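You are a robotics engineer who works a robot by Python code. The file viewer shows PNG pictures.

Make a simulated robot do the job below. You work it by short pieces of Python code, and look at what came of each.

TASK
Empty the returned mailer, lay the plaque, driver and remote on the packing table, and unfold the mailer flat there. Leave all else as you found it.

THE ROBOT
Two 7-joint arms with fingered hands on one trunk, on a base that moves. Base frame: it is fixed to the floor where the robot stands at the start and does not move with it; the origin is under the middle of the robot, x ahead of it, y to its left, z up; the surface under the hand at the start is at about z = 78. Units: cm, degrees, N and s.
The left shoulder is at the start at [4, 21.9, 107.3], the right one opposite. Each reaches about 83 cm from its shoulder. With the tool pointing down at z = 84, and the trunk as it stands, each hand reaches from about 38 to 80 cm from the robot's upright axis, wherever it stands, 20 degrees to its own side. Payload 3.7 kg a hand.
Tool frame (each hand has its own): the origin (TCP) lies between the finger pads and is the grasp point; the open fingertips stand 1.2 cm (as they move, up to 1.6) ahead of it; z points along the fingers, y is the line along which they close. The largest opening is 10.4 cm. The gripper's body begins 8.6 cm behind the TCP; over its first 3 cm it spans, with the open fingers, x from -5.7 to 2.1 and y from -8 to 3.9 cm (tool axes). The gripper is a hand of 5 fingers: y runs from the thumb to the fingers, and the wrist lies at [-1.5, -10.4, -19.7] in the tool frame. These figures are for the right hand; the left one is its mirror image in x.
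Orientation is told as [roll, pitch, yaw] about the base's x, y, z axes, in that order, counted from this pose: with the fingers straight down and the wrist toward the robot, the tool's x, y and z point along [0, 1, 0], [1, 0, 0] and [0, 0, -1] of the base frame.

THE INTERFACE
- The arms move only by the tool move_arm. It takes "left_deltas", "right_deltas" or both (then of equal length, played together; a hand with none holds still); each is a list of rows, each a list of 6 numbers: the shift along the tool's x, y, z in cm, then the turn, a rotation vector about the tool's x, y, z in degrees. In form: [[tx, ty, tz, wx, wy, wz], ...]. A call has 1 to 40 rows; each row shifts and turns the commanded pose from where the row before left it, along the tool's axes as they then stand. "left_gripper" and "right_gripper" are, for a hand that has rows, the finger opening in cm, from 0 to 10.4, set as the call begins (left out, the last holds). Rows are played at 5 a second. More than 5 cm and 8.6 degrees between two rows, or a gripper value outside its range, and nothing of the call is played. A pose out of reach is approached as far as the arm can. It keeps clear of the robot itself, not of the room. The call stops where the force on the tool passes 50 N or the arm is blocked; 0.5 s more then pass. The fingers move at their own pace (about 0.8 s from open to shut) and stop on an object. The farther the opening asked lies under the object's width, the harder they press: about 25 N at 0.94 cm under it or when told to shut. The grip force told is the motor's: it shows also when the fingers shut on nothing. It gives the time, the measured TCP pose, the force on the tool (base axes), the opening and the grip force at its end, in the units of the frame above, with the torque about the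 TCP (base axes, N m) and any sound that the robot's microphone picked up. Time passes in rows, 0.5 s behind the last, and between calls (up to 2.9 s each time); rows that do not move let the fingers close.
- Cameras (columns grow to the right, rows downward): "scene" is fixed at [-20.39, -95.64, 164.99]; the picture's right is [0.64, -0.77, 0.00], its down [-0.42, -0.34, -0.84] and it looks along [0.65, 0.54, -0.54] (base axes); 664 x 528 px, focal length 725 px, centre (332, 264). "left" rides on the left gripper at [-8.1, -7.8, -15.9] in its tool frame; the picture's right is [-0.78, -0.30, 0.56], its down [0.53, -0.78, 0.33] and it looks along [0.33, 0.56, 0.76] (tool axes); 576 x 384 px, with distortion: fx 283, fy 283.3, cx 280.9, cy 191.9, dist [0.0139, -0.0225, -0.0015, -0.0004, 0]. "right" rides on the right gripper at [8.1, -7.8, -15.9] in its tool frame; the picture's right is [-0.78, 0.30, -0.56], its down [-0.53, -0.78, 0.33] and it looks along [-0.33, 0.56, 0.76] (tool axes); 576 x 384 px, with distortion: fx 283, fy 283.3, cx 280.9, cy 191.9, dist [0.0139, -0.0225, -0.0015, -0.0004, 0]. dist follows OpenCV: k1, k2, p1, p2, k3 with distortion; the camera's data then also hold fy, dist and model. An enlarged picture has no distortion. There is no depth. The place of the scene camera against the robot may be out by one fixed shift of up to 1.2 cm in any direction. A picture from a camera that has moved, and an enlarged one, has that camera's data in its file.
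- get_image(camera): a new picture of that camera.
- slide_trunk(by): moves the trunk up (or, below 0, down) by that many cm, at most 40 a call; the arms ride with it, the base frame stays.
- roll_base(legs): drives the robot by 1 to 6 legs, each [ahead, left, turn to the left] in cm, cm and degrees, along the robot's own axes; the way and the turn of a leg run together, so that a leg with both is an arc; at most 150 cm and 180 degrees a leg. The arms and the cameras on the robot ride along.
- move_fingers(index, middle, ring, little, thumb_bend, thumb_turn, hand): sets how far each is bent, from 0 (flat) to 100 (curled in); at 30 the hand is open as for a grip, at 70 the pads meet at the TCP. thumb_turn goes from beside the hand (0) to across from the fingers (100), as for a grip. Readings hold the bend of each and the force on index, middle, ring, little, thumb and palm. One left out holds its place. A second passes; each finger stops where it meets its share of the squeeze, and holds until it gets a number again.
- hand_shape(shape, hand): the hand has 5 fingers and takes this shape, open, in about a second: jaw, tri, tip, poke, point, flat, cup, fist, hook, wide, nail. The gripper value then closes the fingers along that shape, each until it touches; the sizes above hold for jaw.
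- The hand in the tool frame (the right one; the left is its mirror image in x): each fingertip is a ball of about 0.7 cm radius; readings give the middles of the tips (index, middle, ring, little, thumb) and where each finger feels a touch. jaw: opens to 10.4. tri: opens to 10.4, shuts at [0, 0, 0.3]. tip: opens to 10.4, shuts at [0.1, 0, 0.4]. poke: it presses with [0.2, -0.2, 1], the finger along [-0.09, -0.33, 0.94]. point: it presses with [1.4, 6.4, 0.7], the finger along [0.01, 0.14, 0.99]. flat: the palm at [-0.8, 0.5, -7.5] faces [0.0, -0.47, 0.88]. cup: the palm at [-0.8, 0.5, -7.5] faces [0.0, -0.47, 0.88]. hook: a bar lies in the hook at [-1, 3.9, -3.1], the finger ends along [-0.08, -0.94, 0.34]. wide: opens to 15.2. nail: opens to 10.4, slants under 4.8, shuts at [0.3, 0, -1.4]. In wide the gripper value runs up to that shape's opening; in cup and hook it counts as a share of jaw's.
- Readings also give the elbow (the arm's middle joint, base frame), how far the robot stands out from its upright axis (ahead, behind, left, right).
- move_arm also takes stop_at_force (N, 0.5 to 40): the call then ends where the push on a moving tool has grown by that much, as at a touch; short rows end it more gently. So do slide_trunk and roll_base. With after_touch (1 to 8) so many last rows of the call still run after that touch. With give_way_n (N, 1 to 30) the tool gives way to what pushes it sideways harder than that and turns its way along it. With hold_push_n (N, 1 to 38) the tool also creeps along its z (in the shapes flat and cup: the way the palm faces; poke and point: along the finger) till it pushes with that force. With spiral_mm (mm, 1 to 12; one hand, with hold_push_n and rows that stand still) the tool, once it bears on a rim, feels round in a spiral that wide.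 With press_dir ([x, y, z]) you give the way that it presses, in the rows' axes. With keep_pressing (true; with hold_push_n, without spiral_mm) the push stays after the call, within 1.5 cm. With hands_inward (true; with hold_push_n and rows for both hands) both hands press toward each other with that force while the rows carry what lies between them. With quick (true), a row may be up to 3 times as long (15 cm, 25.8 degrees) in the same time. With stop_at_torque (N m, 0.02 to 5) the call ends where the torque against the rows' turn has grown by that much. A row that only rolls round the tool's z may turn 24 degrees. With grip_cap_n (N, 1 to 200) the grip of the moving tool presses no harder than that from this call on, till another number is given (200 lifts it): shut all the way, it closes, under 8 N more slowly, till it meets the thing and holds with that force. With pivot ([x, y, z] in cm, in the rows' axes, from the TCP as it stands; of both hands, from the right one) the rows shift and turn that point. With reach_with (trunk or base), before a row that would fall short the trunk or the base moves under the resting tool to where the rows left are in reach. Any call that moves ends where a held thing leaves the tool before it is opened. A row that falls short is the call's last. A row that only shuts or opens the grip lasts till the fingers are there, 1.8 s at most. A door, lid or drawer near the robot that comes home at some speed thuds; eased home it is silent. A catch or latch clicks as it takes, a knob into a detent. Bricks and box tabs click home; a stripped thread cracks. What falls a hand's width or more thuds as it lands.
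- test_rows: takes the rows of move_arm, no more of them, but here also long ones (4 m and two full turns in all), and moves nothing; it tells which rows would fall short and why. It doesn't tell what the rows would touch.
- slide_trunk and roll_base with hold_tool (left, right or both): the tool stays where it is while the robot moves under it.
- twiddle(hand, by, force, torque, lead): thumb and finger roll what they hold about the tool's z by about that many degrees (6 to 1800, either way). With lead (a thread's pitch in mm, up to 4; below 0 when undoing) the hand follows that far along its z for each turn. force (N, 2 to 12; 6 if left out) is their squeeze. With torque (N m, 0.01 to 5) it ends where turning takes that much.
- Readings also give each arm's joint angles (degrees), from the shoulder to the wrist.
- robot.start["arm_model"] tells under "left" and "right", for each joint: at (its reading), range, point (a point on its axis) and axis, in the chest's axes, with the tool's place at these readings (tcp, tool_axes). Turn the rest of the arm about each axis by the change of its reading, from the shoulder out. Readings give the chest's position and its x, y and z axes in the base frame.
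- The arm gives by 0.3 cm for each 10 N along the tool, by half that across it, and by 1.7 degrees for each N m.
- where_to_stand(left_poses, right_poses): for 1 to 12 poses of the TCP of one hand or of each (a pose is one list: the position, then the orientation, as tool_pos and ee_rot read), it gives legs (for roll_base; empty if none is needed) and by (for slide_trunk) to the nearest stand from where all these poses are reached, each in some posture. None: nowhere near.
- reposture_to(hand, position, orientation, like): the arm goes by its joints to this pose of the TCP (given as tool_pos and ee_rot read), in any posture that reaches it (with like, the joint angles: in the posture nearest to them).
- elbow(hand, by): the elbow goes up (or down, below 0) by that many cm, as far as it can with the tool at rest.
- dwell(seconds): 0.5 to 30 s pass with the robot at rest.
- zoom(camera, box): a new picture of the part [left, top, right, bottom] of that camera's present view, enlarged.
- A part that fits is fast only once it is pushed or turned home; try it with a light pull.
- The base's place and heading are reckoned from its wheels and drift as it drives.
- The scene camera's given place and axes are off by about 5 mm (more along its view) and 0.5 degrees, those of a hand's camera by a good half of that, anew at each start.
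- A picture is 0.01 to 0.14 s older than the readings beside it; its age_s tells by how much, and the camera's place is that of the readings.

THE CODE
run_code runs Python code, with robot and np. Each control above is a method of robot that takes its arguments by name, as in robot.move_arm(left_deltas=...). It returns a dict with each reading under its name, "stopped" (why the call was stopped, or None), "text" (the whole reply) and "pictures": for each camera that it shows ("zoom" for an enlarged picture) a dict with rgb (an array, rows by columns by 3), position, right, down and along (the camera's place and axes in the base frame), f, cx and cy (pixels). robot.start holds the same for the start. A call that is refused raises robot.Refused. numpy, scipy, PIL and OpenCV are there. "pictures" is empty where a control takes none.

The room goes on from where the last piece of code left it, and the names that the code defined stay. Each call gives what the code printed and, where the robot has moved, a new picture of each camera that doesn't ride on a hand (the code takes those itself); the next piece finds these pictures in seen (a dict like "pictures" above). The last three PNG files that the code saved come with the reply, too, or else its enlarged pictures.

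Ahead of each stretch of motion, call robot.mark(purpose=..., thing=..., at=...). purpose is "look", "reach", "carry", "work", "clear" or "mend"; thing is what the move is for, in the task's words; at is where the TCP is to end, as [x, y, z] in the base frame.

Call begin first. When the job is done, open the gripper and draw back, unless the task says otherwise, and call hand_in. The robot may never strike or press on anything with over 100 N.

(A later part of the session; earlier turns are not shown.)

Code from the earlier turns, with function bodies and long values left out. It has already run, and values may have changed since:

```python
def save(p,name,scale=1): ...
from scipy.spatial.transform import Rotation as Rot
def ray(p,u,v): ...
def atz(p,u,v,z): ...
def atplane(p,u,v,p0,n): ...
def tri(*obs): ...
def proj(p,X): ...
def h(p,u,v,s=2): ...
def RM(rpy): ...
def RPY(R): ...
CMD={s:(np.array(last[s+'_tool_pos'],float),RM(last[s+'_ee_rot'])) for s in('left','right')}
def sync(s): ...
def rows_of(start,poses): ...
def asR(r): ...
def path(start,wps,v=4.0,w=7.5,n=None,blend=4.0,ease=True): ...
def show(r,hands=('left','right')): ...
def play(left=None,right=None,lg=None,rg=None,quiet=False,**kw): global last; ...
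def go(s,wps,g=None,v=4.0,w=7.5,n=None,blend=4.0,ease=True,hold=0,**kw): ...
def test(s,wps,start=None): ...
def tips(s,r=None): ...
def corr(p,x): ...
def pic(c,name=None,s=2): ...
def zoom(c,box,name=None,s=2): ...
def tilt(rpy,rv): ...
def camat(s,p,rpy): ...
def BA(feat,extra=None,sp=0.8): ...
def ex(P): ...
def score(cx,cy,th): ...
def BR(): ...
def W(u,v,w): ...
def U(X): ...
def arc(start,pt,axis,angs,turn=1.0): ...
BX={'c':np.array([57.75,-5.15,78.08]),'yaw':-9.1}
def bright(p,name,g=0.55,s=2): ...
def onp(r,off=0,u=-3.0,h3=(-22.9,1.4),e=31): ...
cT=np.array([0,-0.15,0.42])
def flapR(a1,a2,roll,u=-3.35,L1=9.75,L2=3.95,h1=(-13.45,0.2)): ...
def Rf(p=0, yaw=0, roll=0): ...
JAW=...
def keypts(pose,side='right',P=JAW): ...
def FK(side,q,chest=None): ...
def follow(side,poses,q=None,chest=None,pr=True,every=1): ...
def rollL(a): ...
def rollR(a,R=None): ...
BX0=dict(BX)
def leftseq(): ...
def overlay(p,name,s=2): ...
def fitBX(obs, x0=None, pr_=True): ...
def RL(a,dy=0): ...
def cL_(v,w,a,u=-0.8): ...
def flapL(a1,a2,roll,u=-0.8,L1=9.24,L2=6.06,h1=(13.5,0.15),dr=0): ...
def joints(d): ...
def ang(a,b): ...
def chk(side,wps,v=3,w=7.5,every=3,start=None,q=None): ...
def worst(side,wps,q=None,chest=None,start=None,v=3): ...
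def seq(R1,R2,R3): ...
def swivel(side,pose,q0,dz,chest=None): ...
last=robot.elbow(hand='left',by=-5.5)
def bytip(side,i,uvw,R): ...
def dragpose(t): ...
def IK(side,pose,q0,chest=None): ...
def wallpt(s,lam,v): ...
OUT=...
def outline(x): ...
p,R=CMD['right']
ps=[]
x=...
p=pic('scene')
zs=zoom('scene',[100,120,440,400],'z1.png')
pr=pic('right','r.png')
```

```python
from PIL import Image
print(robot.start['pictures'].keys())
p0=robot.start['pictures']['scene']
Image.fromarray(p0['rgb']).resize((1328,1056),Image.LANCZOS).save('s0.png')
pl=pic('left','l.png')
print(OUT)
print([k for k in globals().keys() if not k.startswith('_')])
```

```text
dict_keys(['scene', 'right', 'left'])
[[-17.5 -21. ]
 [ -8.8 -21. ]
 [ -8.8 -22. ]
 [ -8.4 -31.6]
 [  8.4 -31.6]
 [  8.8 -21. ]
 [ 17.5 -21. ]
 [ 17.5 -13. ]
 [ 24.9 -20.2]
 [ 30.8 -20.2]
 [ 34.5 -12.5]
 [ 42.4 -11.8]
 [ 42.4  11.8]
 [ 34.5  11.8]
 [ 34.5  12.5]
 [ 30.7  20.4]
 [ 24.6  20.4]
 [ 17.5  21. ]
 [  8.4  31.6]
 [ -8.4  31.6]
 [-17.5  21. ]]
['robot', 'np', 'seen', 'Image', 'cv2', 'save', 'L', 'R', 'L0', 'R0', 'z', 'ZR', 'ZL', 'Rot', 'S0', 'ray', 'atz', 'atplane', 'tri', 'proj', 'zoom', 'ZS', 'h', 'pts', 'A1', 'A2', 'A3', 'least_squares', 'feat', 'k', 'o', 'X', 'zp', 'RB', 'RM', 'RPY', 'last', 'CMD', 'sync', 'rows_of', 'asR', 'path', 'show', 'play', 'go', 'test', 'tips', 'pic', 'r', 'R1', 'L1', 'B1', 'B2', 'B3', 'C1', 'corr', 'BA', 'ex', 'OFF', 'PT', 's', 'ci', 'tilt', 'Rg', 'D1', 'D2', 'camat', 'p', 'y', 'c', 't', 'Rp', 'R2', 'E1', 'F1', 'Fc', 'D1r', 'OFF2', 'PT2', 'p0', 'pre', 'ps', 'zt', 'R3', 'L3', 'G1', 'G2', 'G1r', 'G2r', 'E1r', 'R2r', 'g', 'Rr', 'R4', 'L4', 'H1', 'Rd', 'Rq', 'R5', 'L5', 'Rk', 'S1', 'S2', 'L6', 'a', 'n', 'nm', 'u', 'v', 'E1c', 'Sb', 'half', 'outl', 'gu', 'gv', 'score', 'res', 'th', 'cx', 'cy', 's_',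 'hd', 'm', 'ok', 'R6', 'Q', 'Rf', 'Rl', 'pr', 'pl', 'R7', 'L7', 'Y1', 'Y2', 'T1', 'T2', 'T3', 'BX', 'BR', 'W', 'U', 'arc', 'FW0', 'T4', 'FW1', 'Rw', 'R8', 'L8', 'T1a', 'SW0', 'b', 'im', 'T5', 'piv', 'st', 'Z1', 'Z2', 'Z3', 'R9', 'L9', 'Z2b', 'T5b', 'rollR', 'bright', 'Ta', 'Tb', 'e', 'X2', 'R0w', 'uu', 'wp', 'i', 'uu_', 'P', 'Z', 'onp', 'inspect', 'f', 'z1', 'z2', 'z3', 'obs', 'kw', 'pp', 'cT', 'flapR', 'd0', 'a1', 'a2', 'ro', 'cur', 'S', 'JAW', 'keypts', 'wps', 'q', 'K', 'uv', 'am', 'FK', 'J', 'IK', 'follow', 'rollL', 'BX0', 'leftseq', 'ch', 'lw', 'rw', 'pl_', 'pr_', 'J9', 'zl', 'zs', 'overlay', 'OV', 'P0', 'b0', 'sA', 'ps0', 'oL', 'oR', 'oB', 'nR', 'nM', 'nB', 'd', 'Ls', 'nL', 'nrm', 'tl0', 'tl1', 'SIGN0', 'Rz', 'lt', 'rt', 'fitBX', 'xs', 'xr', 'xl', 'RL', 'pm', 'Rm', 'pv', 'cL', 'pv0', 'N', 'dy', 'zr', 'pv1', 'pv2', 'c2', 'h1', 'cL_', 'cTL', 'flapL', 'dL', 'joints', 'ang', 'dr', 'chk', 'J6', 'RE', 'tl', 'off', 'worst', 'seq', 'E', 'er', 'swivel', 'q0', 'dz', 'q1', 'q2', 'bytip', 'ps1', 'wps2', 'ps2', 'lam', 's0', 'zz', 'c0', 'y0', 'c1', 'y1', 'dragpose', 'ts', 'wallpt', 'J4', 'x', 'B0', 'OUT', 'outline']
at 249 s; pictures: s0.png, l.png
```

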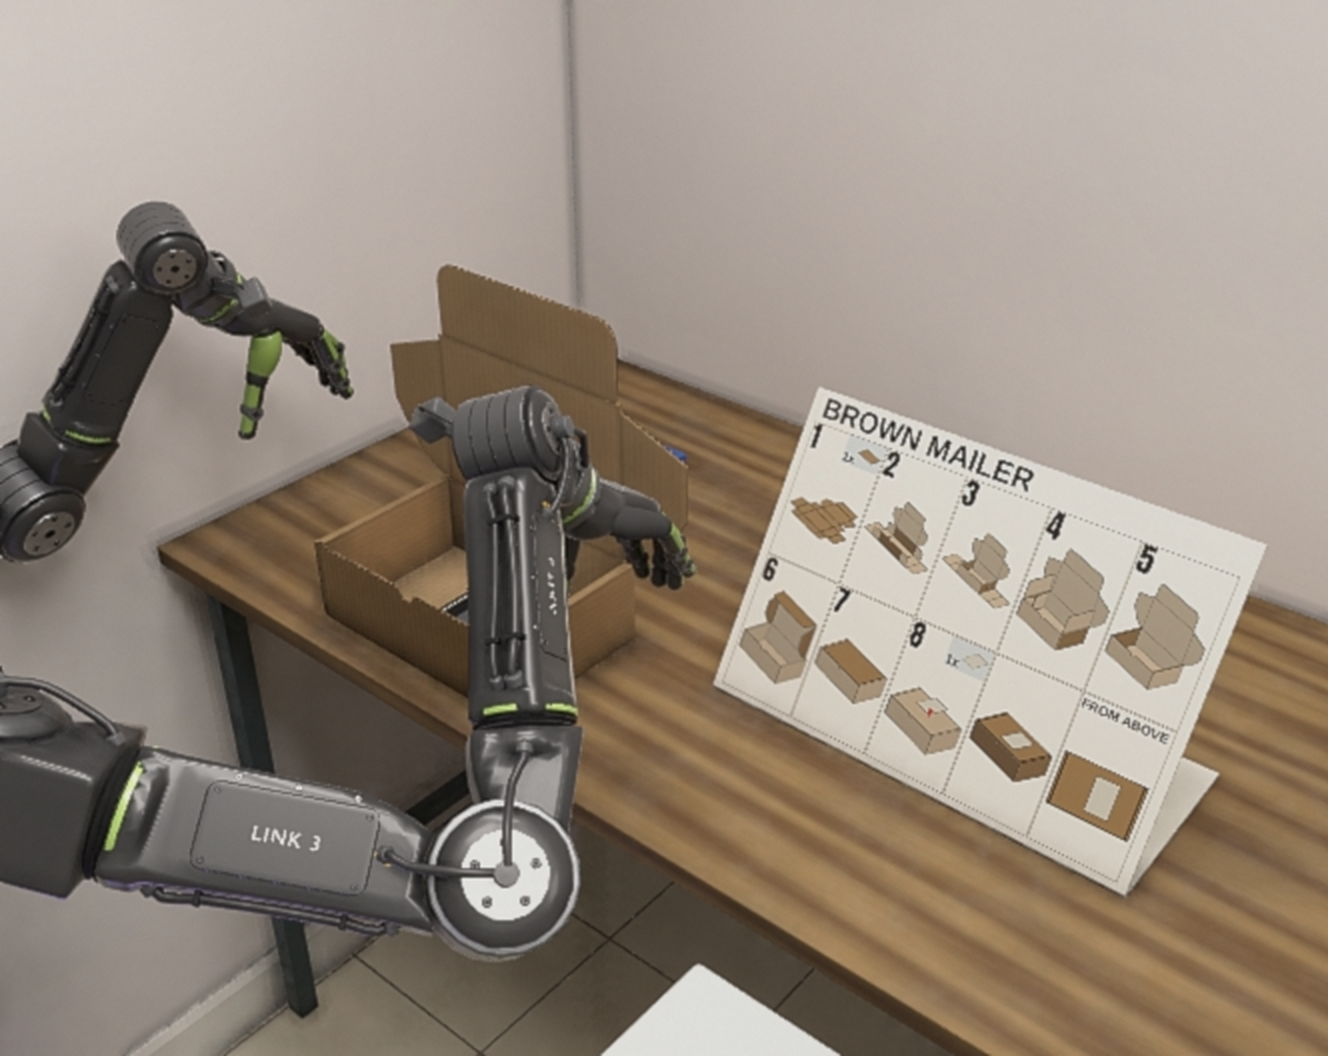

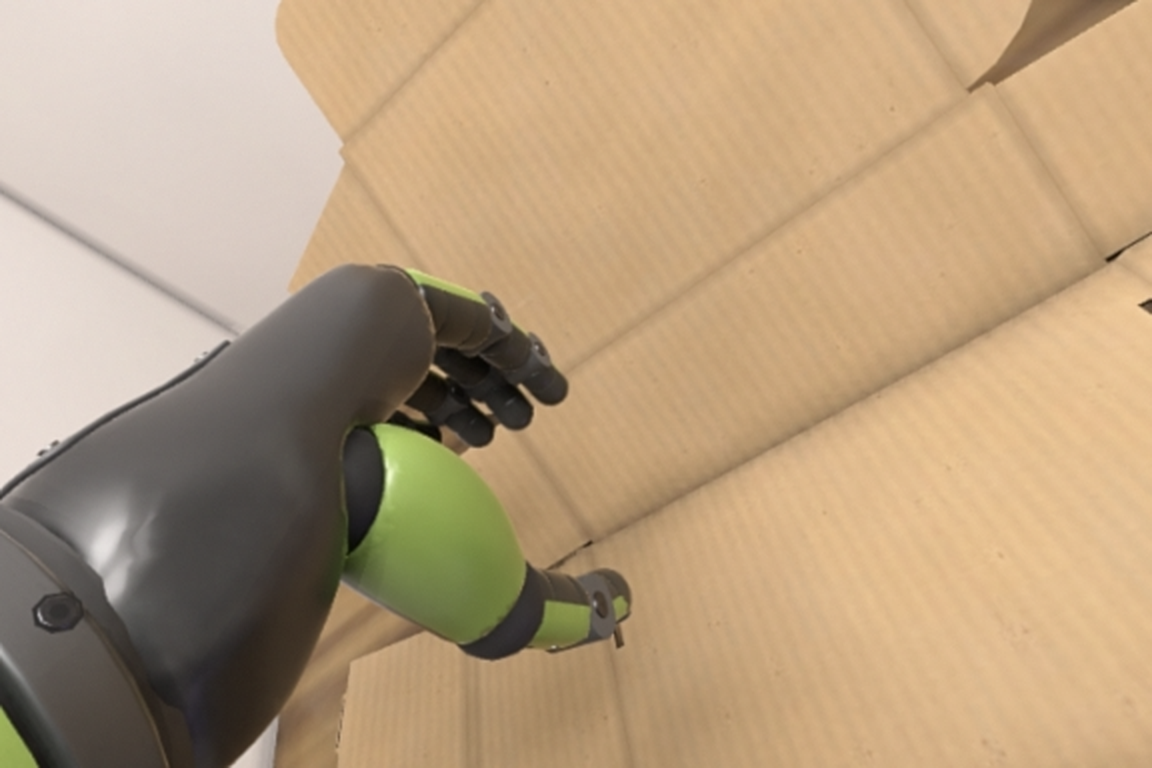

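```python
print(BX0)
BX['c'][:2]=(57.6,-6.65);BX['yaw']=-9.7
def blank(lf=25,lb=41,fl=(6,38),ll=(9,9)):
    S=[]
    def F(s,v): l=np.radians(lf);return(-8.8-s*np.sin(l),v,0.15+s*np.cos(l))
    def B(s,v): l=np.radians(lb);return(8.8+s*np.sin(l),v,0.15+s*np.cos(l))
    def poly(P,c,close=True):
        for a,b in zip(P,P[1:]+(P[:1] if close else [])): S.append((a,b,c))
    poly([(-8.8,-13.4,.29),(8.8,-13.4,.29),(8.8,13.4,.29),(-8.8,13.4,.29)],'red')
    for v in(-12.5,12.5):
        for u in(-1,1): S.append(((u*2.9,v,.29),(u*6.45,v,.29),'yellow'))
    poly([F(0,-21),F(8.7,-21),F(8.7,21),F(0,21)],'cyan');S.append((F(8.7,0),F(7,0),'cyan'))
    poly([B(0,-21),B(8.7,-21),B(8.7,21),B(0,21)],'lime')
    poly([B(8.7,-13),B(16.1,-20.2),B(22,-20.2),B(25.7,-12.5),B(25.7,-11.8),B(33.6,-11.8),B(33.6,11.8),B(25.7,11.8),B(25.7,12.5),B(22,20.4),B(15.8,20.4),B(8.7,13)],'lime')
    S.append((B(25.7,-12.5),B(25.7,12.5),'lime'))
    for sg,(a1,a2) in((-1,fl),(1,ll)):
        a1,a2=np.radians([a1,a2]);v1=13.45+9.75*np.cos(a1);w1=.2+9.75*np.sin(a1);v2=v1+8.35*np.cos(a2);w2=w1+8.35*np.sin(a2)
        poly([(-8.8,sg*13.45,.2),(-8.6,sg*v1,w1),(-8.4,sg*v2,w2),(8.4,sg*v2,w2),(8.6,sg*v1,w1),(8.8,sg*13.45,.2)],'magenta',False);S.append(((-8.6,sg*v1,w1),(8.6,sg*v1,w1),'magenta'))
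    return S
OV=blank(20,41)
overlay(pr,'a.png');overlay(pl,'b.png')
print('R',U(last['right_tool_pos']).round(2),'L',U(last['left_tool_pos']).round(2))
BX['c'][:2]=(57.4,-7.14);overlay(zs,'c.png');BX['c'][:2]=(57.6,-6.65)
```

```text
{'c': array([57.75, -5.15, 78.08]), 'yaw': -9.1}
R [-10.53  -3.57   5.57] L [ 3.8   7.09 11.81]
at 249 s; pictures: a.png, b.png, c.png
```

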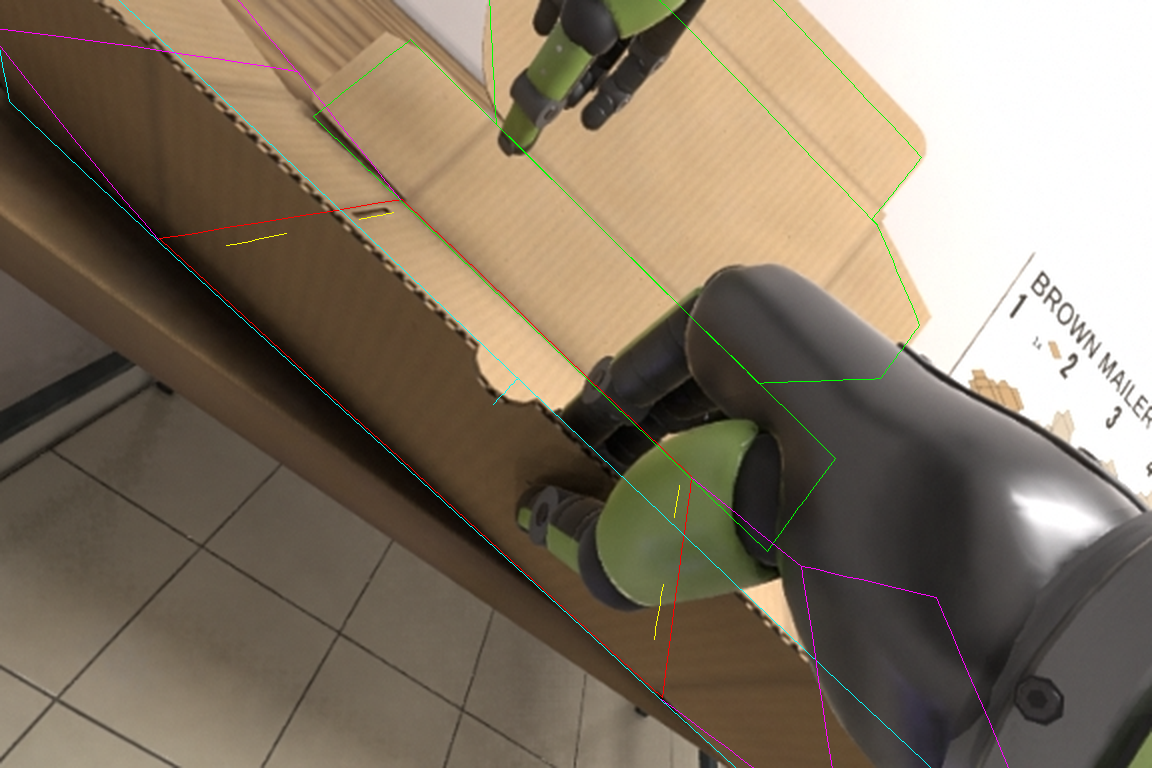

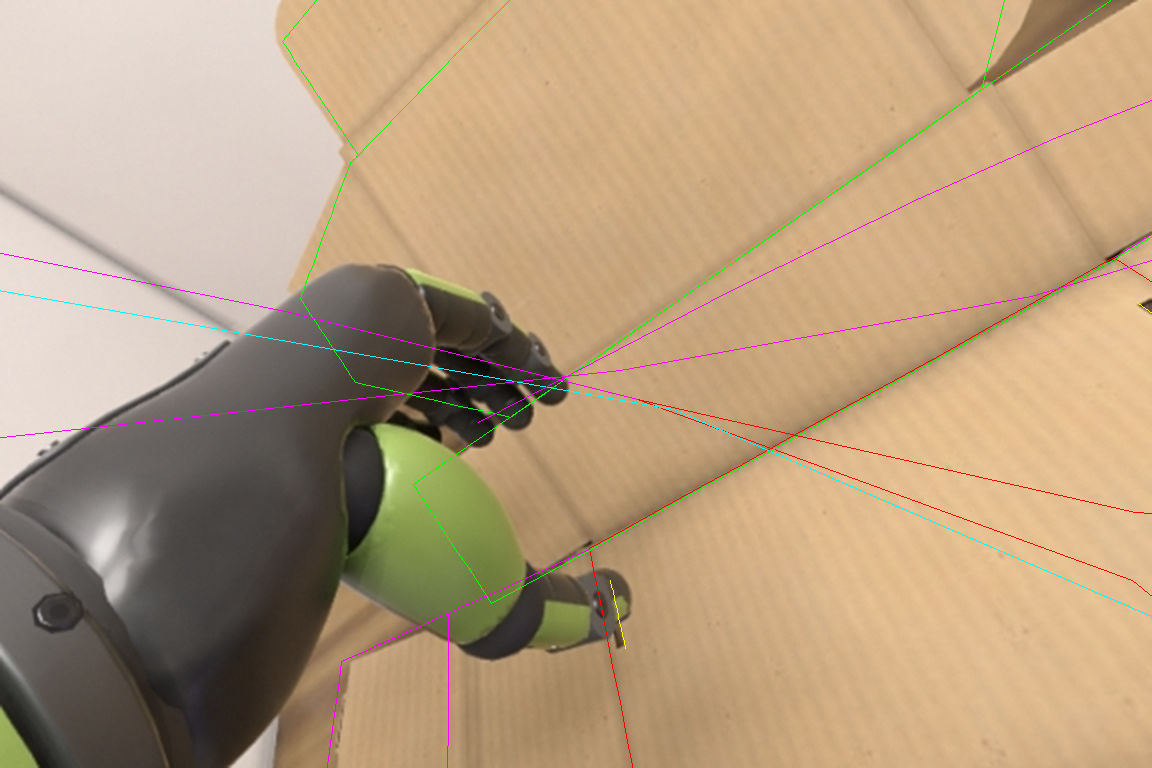

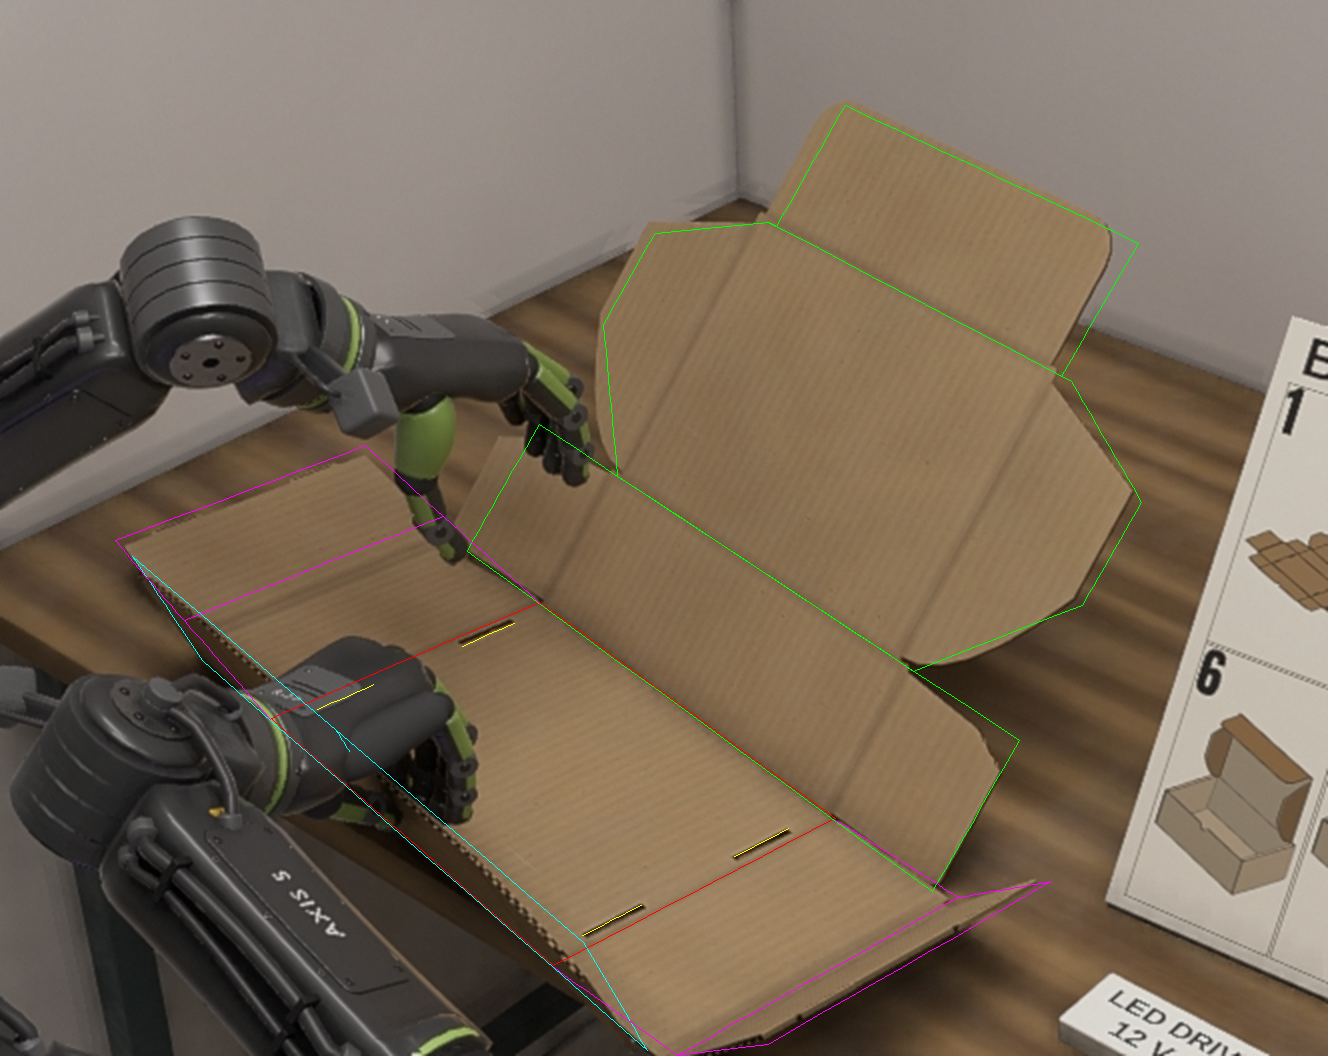

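```python
def backtip(s,lam,v,o=0.85):
    l=np.radians(lam);return(8.8+s*np.sin(l)-o*np.cos(l),v,0.15+s*np.cos(l)+o*np.sin(l))
lw=[bytip('left',0,backtip(6,33,4.5),Rf(11)),bytip('left',0,backtip(6,50,4),Rf(7)),bytip('left',0,backtip(6,68,4),Rf(3)),bytip('left',0,backtip(6,87,4),Rf(0))]
for p,R in lw: print(p.round(1),RPY(R).round(1),'thumb',U(p+R@np.array(last['left_fingertips'][4])).round(1))
E,er,q=worst('left',lw);print(E.round(0),er,q.round(0))
print([(j['range']) for j in robot.start['arm_model']['right']['joints']] if 'joints' in robot.start['arm_model']['right'] else robot.start['arm_model']['right'])
print(JAW)
```

```text
[65.8 -2.9 83.4] [  0.  -11.   -9.7] thumb [3.9 5.1 4.4]
[67.2 -3.7 82.7] [ 0.  -7.  -9.7] thumb [5.3 4.6 3.9]
[68.4 -3.9 81.5] [ 0.  -3.  -9.7] thumb [6.5 4.6 3. ]
[69.1 -4.  79.8] [ 0.   0.  -9.7] thumb [7.2 4.6 1.5]
[[ 30.  22.  92.  48.   3. 106. -78.]
 [ 30.  20.  92.  50.   2. 104. -75.]
 [ 31.  19.  91.  52.   1. 102. -72.]
 [ 32.  17.  93.  54.   0. 101. -69.]
 [ 33.  15.  96.  58.  -1. 100. -66.]
 [ 34.  14.  97.  59.  -1. 100. -64.]] 0.0009572651541123701 [ 68.   4. -54.  47.  35. -64.  26.]
{'at': [62.22, 51.78, -30.57, 108.69, 57.43, -100.59, 34.02], 'range': [[-66.0, 170.0], [-23.0, 147.0], [-147.0, 147.0], [2.0, 144.0], [-164.0, 164.0], [-115.0, 115.0], [-172.0, 172.0]], 'point': [[3.77, -14.96, 0.08], [3.77, -21.81, 0.09], [8.98, -29.29, -2.64], [22.66, -46.11, -7.84], [29.22, -42.24, -2.04], [39.94, -31.28, 10.67], [43.26, -31.29, 6.29]], 'axis': [[0.0, -1.0, 0.001], [-0.4642, -0.0009, -0.8857], [0.548, -0.7859, -0.2864], [-0.3631, -0.5319, 0.765], [0.5383, 0.5504, 0.6382], [0.4455, -0.8287, 0.3389], [0.6043, -0.001, -0.7967]], 'slides': [False, False, False, False, False, False, False], 'tcp': [50.45, -29.8, -9.02], 'tool_axes':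 [[0.0003, 1.0, -0.001], [1.0, -0.0003, 0.0031], [0.0031, -0.001, -1.0]]}
[[  0.6   5.9   0.3]
 [ -1.1   5.9   0.4]
 [ -2.8   6.    0. ]
 [ -4.3   5.7  -1.9]
 [  0.   -6.    0.2]
 [  0.9   7.4  -4.5]
 [ -5.5   6.5  -5.5]
 [ -5.7   3.9 -10. ]
 [  2.1   3.9 -10. ]
 [  1.   -8.   -9. ]
 [  8.1  -7.8 -15.9]]
at 249 s; pictures: none, as the robot has not moved
```

```python
lw=[bytip('left',0,backtip(6,33,6),Rf(11)),bytip('left',0,backtip(6,50,5.5),Rf(7)),bytip('left',0,backtip(6,68,5.5),Rf(3)),bytip('left',0,backtip(6,86,5.5),Rf(0))]
robot.mark(purpose='work',thing='mailer (back wall and lid)',at=lw[-1][0].round(1).tolist())
ps=path(CMD['left'],lw[:1],v=2.5,w=7.5,blend=1.0,ease=False)+path(lw[0],lw[1:],v=0.8,w=7.5,blend=0.6)
print(len(ps))
r=play(left=ps)
print(r['text'])
zs=zoom('scene',[100,140,480,440],'z1.png');pl=pic('left','l.png')
```

```text
12
t 251.4 stopped None
left pos [69.42, -2.3, 79.62] rot [0.2, -0.2, -9.9] F [0.9, -0.1, -0.7] T [-0.01, 0.02, 0.01] open 6.18 grip 0.1
   bend [46.0, 47.0, 47.0, 47.0, 47.0, 99.0] ff [0.1, 0.1, 0.0, 0.0, 0.1, 0.0] elbow [33.05, 14.47, 95.29] q [64.2, 3.8, -43.8, 49.2, 28.2, -66.0, 20.8]
   TEXT ['right_touch: [[0.72, 0.09, 0.42], [-0.91, -0.4, 0.27], -, -, [-0.01, -0.44, 0.2]]', "left joints allow a turn about the tool's z of: [40.0, -50.0]"]
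   out [76.6, 39.1, 30.4, 38.3] chest [0.24, -8.53, 107.69]
t: 251.4
left_tool_pos: [69.42, -2.3, 79.62]
left_ee_rot: [0.2, -0.2, -9.9]
left_force: [0.9, -0.1, -0.7]
left_ft_torque: [-0.01, 0.02, 0.01]
left_opening: 6.18
left_grip_force: 0.1
left_shape: jaw
left_bend: [46.0, 47.0, 47.0, 47.0, 47.0, 99.0]
left_finger forces: [0.1, 0.1, 0.0, 0.0, 0.1, 0.0]
left_fingertips: [[-0.62, 3.76, 0.53], [1.15, 3.69, 0.41], [2.84, 3.73, -0.03], [4.28, 3.92, -1.18], [0.02, -3.71, 0.23]]
left_joint angles: [64.2, 3.8, -43.8, 49.2, 28.2, -66.0, 20.8]
left_elbow: [33.05, 14.47, 95.29]
right_tool_pos: [46.57, -8.51, 83.66]
right_ee_rot: [-0.1, -24.9, 8.2]
right_force: [0.0, -0.7, 2.3]
right_ft_torque: [0.02, -0.04, -0.13]
right_opening: 0.0
right_grip_force: 25.1
right_shape: jaw
right_bend: [70.0, 71.0, 72.0, 72.0, 68.0, 100.0]
right_finger forces: [19.8, 2.7, 0.0, 0.1, 21.8, 0.0]
right_fingertips: [[0.56, 0.47, 0.39], [-1.07, 0.2, 0.29], [-2.74, 0.05, -0.23], [-4.23, -0.06, -1.23], [0.09, -0.77, 0.17]]
right_touch: [[0.72, 0.09, 0.42], [-0.91, -0.4, 0.27], -, -, [-0.01, -0.44, 0.2]]
right_joint angles: [47.1, 21.2, -70.2, 123.3, -4.6, -91.8, 66.7]
right_elbow: [26.42, -39.94, 87.75]
left joints allow a turn about the tool's z of: [40.0, -50.0]
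trunk travel left (down, up): [-31.4, 15.7]
robot x, y, heading: [-0.07, -8.28, -0.0]
stands out: [76.6, 39.1, 30.4, 38.3]
chest position: [0.24, -8.53, 107.69]
chest axes: [[1.0, 0.0, -0.0021], [0.0, 1.0, 0.0002], [0.0021, -0.0002, 1.0]]
at 251 s; pictures: scene, z1.png, l.png
```

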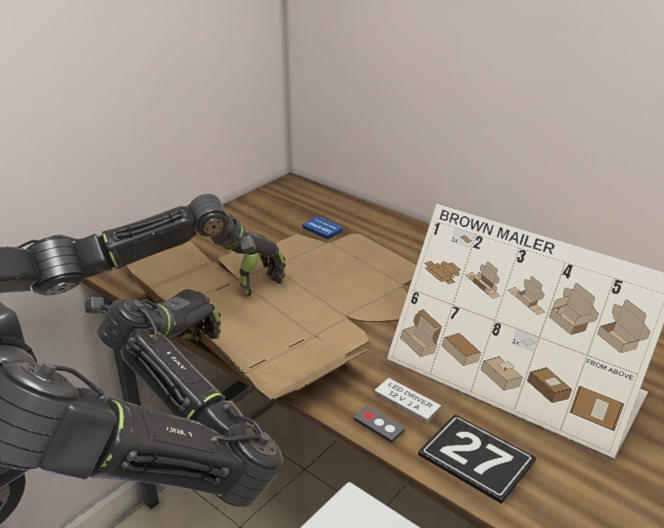

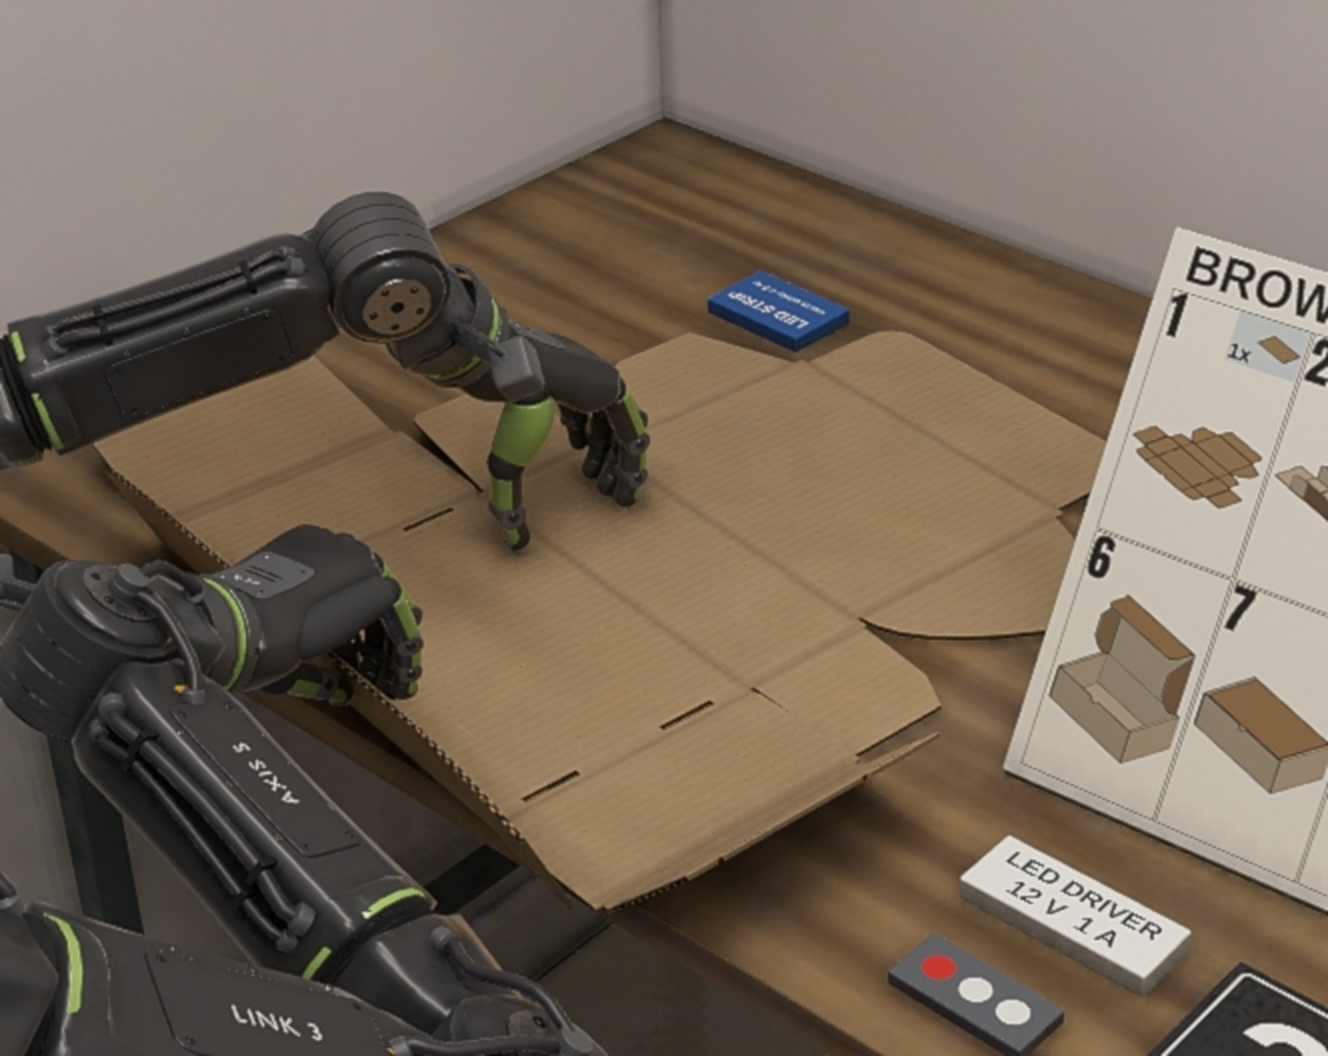

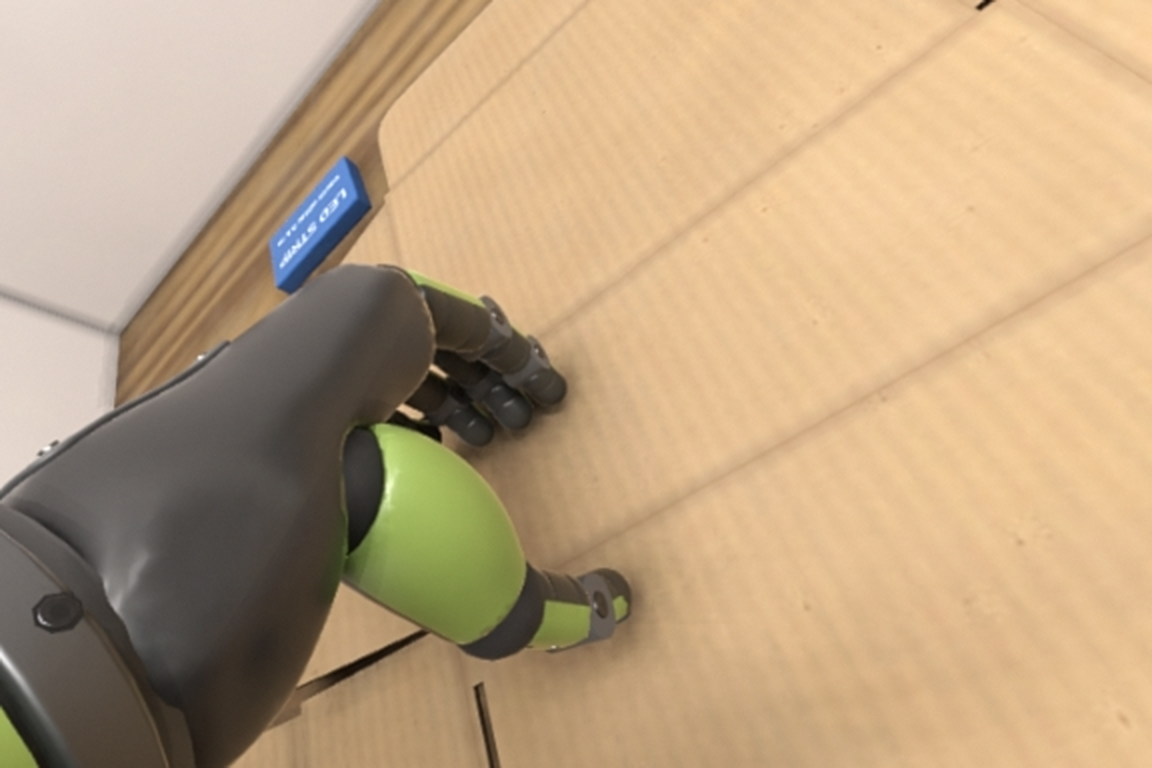

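```python
def fronttip(s,lam,v,o=0.85):
    l=np.radians(lam);return(-8.8-s*np.sin(l)+o*np.cos(l),v,0.15+s*np.cos(l)+o*np.sin(l))
tI=np.array([0.58,2.95,0.42]);tT=np.array([0,-2.95,0.23])
def bt(uvw,R,t=tI): return (W(*uvw)-R@t,R)
print('index now',U(CMD['right'][0]+CMD['right'][1]@np.array(last['right_fingertips'][0])).round(2))
for pe,ye,ve in((25,18,-3.5),(15,18,-3.5),(15,25,-5),(25,30,-5)):
    rw=[bt(fronttip(5.8,l,-3.2+(ve+3.2)*t),Rf(25+(pe-25)*t,18+(ye-18)*t)) for l,t in((40,.2),(60,.45),(80,.72),(101,1))]
    E,er,q=worst('right',rw);print(pe,ye,ve,E[-1].round(0),round(er,2),q.round(0),rw[-1][0].round(1))
    test('right',rw)
```

```text
index now [-10.2   -2.81   5.37]
25 18 -3.5 [  24.  -39.   85.   22.  -10.   91. -101.] 0.0 [  41.   19.  -84.  125.  -18. -101.   70.] [39.8 -8.6 77.2]
every row is in reach
right fingertips at the last pose, as now bent (base frame): [[40.4, -8.0, 77.0], [40.3, -9.7, 77.2], [40.1, -11.3, 77.7], [39.9, -12.7, 78.9], [39.2, -8.7, 76.7]]
15 18 -3.5 [  25.  -39.   85.   25.  -11.   94. -102.] 0.0 [  41.   19.  -76.  125.   -4. -102.   67.] [39.7 -8.6 77.7]
every row is in reach
right fingertips at the last pose, as now bent (base frame): [[40.3, -8.0, 77.4], [40.2, -9.7, 77.5], [40.1, -11.3, 78.1], [40.1, -12.7, 79.2], [39.1, -8.7, 77.3]]
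15 25 -5 [ 24. -42.  86.  25. -14.  94. -96.] 0.0 [ 42.  25. -75. 129.   0. -96.  63.] [ 39.6 -10.4  77.7]
every row is in reach
right fingertips at the last pose, as now bent (base frame): [[40.1, -9.8, 77.4], [40.2, -11.5, 77.6], [40.3, -13.0, 78.2], [40.4, -14.4, 79.4], [39.0, -10.6, 77.3]]
25 30 -5 [ 24. -43.  87.  23. -14.  92. -91.] 0.0 [ 43.  28. -83. 130. -12. -91.  62.] [ 39.8 -10.7  77.4]
every row is in reach
right fingertips at the last pose, as now bent (base frame): [[40.3, -10.0, 77.1], [40.5, -11.7, 77.4], [40.6, -13.2, 78.1], [40.6, -14.5, 79.4], [39.2, -10.9, 76.9]]
at 251 s; pictures: scene
```

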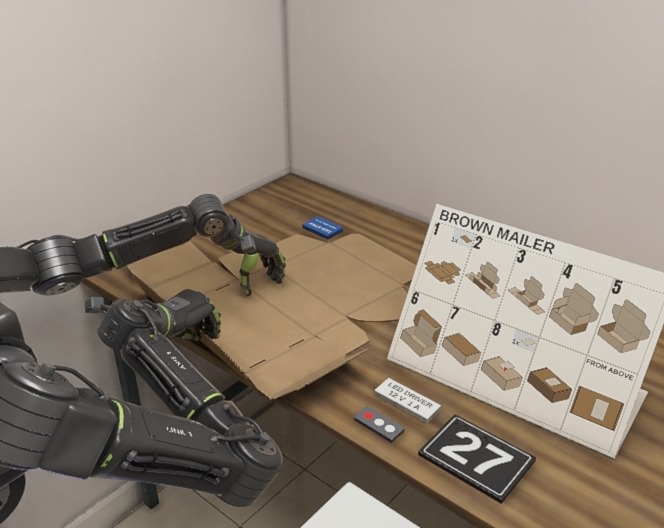

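```python
p,R=CMD['left']
robot.mark(purpose='work',thing='mailer (hold it down)',at=(p+[0,0,-0.6]).round(1).tolist())
r=play(left=[(p+[0,0,-0.3],R)]*2,hold_push_n=20,keep_pressing=True)
pe,ye,ve=15,22,-4.5
rw=[bt(fronttip(5.8+.3*t,l,-3.0+(ve+3.0)*t),Rf(25+(pe-25)*t,18+(ye-18)*t)) for l,t in((32,.15),(55,.4),(78,.7),(101,1))]
robot.mark(purpose='work',thing='mailer (front wall)',at=rw[-1][0].round(1).tolist())
r=go('right',rw,g=4.5,v=0.9,blend=0.6)
print(r['text'])
zs=zoom('scene',[60,180,440,480],'z1.png');pr=pic('right','r.png')
```

```text
t 252.4 stopped None
left pos [69.54, -2.29, 79.39] rot [0.1, -0.3, -9.9] F [-0.7, 0.8, 16.4] T [-0.03, 0.21, -0.01] open 5.98 grip 0.1
   bend [47.0, 48.0, 47.0, 47.0, 47.0, 100.0] ff [4.0, 2.1, 0.0, 0.0, 9.6, 0.0] elbow [33.41, 13.55, 95.21] q [64.6, 3.0, -43.7, 47.1, 28.3, -64.8, 20.2]
   TEXT ['left_touch: [[-1.0, 3.92, 1.23], [0.76, 3.46, 1.2], -, -, [-0.23, -4.38, 1.14]]', 'right_touch: [[0.7, 0.07, 0.37], [-1.0, -0.39, 0.31], -, -, [-0.01, -0.39, 0.14]]', "left joints allow a turn about the tool's z of: [40.0, -50.0]"]
   out [76.7, 39.2, 30.0, 38.3] chest [0.07, -8.53, 107.8]
t 255.5 stopped None
right pos [39.43, -9.86, 78.18] rot [-5.6, -14.8, 12.7] F [0.0, 0.7, 9.2] T [0.15, -0.3, 0.01] open 4.63 grip 0.0
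   bend [52.0, 53.0, 53.0, 53.0, 51.0, 100.0] ff [9.4, 0.1, 0.0, 0.0, 0.0, 0.0] elbow [24.39, -40.56, 85.75] q [41.8, 22.4, -75.0, 128.5, -2.7, -99.1, 64.3]
   TEXT ['left_touch: [[-0.95, 3.83, 1.22], [0.66, 3.46, 1.14], -, -, [-0.25, -4.33, 1.13]]', 'right_touch: [[1.0, 3.24, 1.24], -, -, -, -]', "right joints allow a turn about the tool's z of: [50.0, -270.0]"]
   out [76.5, 39.3, 29.8, 38.9] chest [-0.09, -8.33, 107.61]
t: 255.5
left_tool_pos: [69.53, -2.35, 79.53]
left_ee_rot: [0.3, 0.0, -10.2]
left_force: [-0.6, 2.6, 18.8]
left_still pressing with: 20
left_ft_torque: [0.09, 0.5, -0.02]
left_opening: 5.78
left_grip_force: 0.8
left_shape: jaw
left_bend: [48.0, 48.0, 47.0, 47.0, 49.0, 100.0]
left_finger forces: [2.9, 1.1, 0.0, 0.0, 14.8, 0.0]
left_fingertips: [[-0.63, 3.62, 0.41], [1.15, 3.68, 0.45], [2.84, 3.73, -0.03], [4.28, 3.92, -1.18], [0.1, -3.84, 0.19]]
left_touch: [[-0.95, 3.83, 1.22], [0.66, 3.46, 1.14], -, -, [-0.25, -4.33, 1.13]]
left_joint angles: [64.8, 2.8, -43.7, 46.7, 28.4, -65.1, 19.9]
left_elbow: [33.43, 13.37, 95.61]
right_tool_pos: [39.43, -9.86, 78.18]
right_ee_rot: [-5.6, -14.8, 12.7]
right_force: [0.0, 0.7, 9.2]
right_ft_torque: [0.15, -0.3, 0.01]
right_opening: 4.63
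right_grip_force: 0.0
right_shape: jaw
right_bend: [52.0, 53.0, 53.0, 53.0, 51.0, 100.0]
right_finger forces: [9.4, 0.1, 0.0, 0.0, 0.0, 0.0]
right_fingertips: [[0.62, 3.01, 0.44], [-1.09, 2.88, 0.2], [-2.75, 2.94, 0.01], [-4.22, 3.17, -1.18], [0.01, -3.1, 0.35]]
right_touch: [[1.0, 3.24, 1.24], -, -, -, -]
right_joint angles: [41.8, 22.4, -75.0, 128.5, -2.7, -99.1, 64.3]
right_elbow: [24.39, -40.56, 85.75]
right joints allow a turn about the tool's z of: [50.0, -270.0]
trunk travel left (down, up): [-31.4, 15.7]
robot x, y, heading: [-0.07, -8.28, -0.0]
stands out: [76.5, 39.3, 29.8, 38.9]
chest position: [-0.09, -8.33, 107.61]
chest axes: [[1.0, -0.0001, 0.0015], [0.0001, 1.0, 0.0003], [-0.0015, -0.0003, 1.0]]
at 256 s; pictures: scene, z1.png, r.png
```

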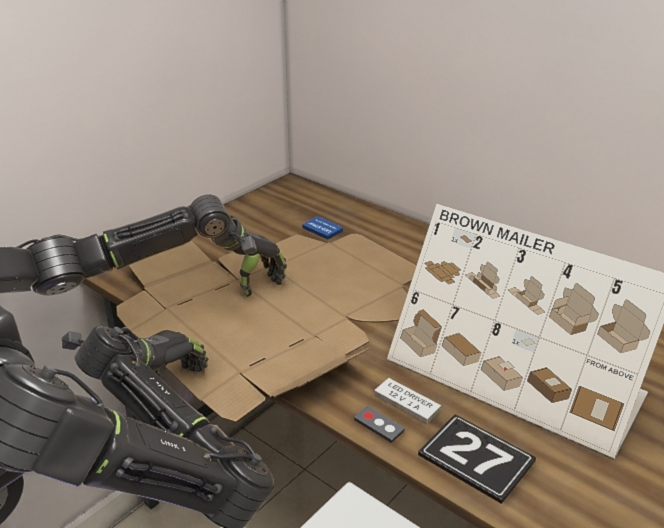

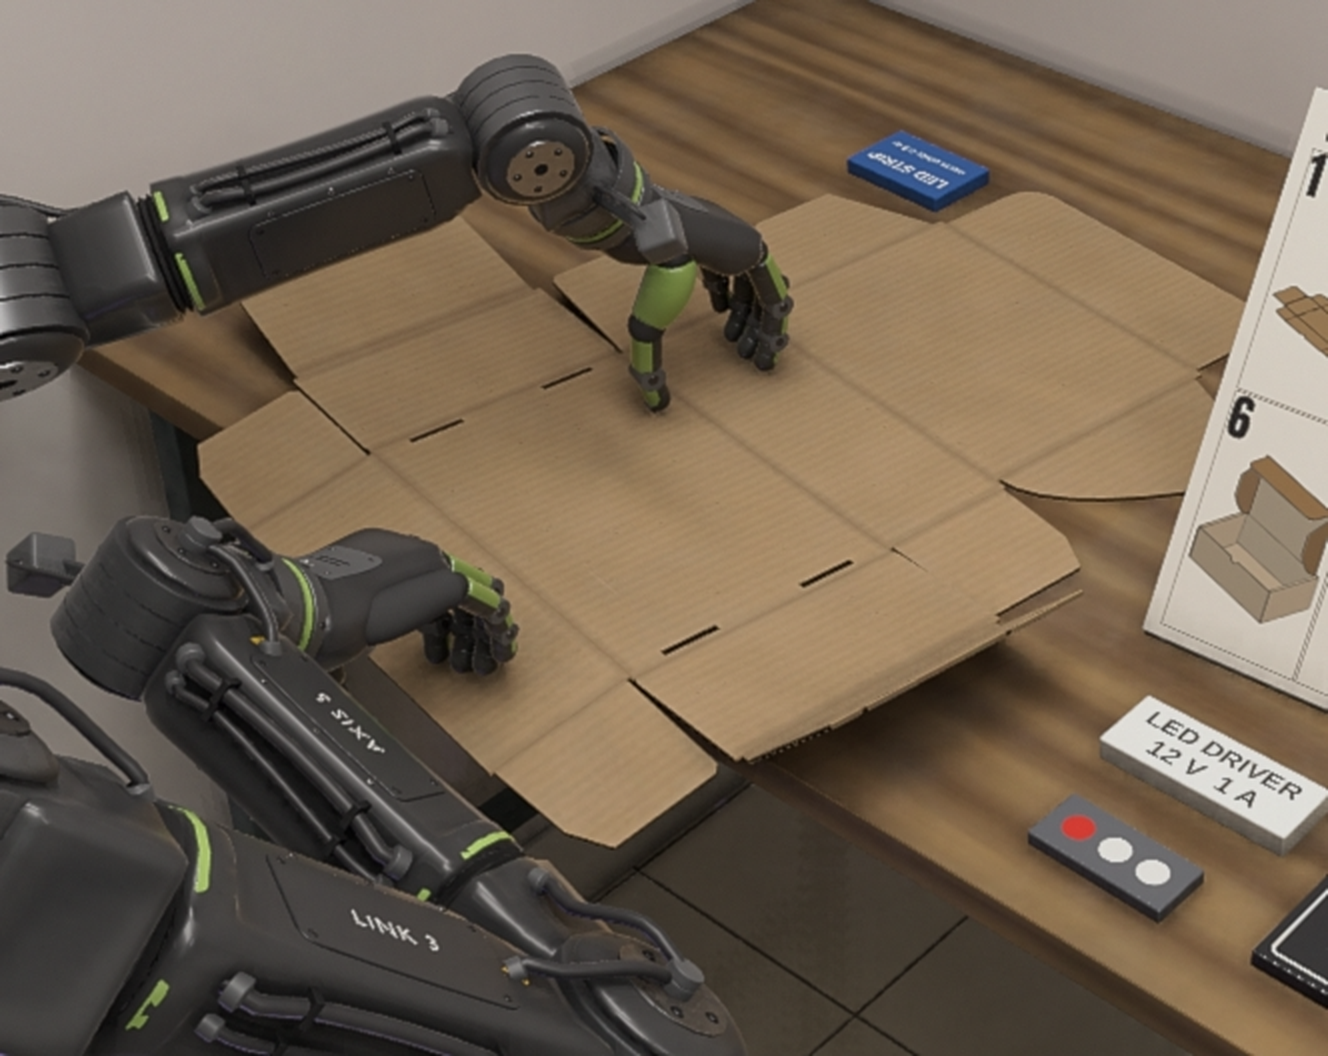

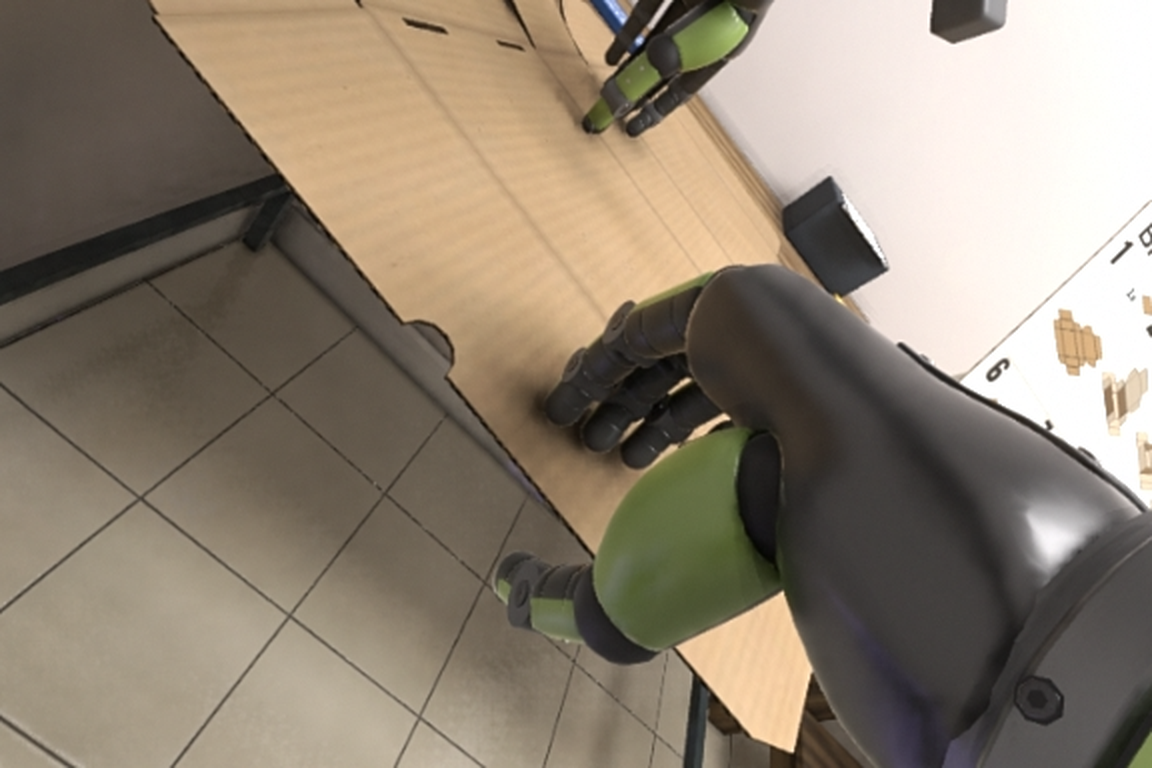

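```python
pR=np.array(last['right_tool_pos']);RR=RM(last['right_ee_rot'])
print('touch',U(pR+RR@np.array([1.0,3.24,1.24])).round(2))
pL=np.array(last['left_tool_pos']);RL_=RM(last['left_ee_rot'])
for t in([-0.95,3.83,1.22],[-0.25,-4.33,1.13]): print('left touch',U(pL+RL_@np.array(t)).round(2))
pl=pic('left','l.png')
OV=blank(97,90)
BX['c'][:2]=(57.4,-7.14);overlay(zs,'c.png');BX['c'][:2]=(57.6,-6.65)
overlay(pr,'a.png')
print(cT)
```

```text
touch [-14.49  -4.09  -0.36]
left touch [14.86  5.27  0.23]
left touch [6.7  6.04 0.32]
[ 0.   -0.15  0.42]
at 256 s; pictures: l.png, c.png, a.png
```

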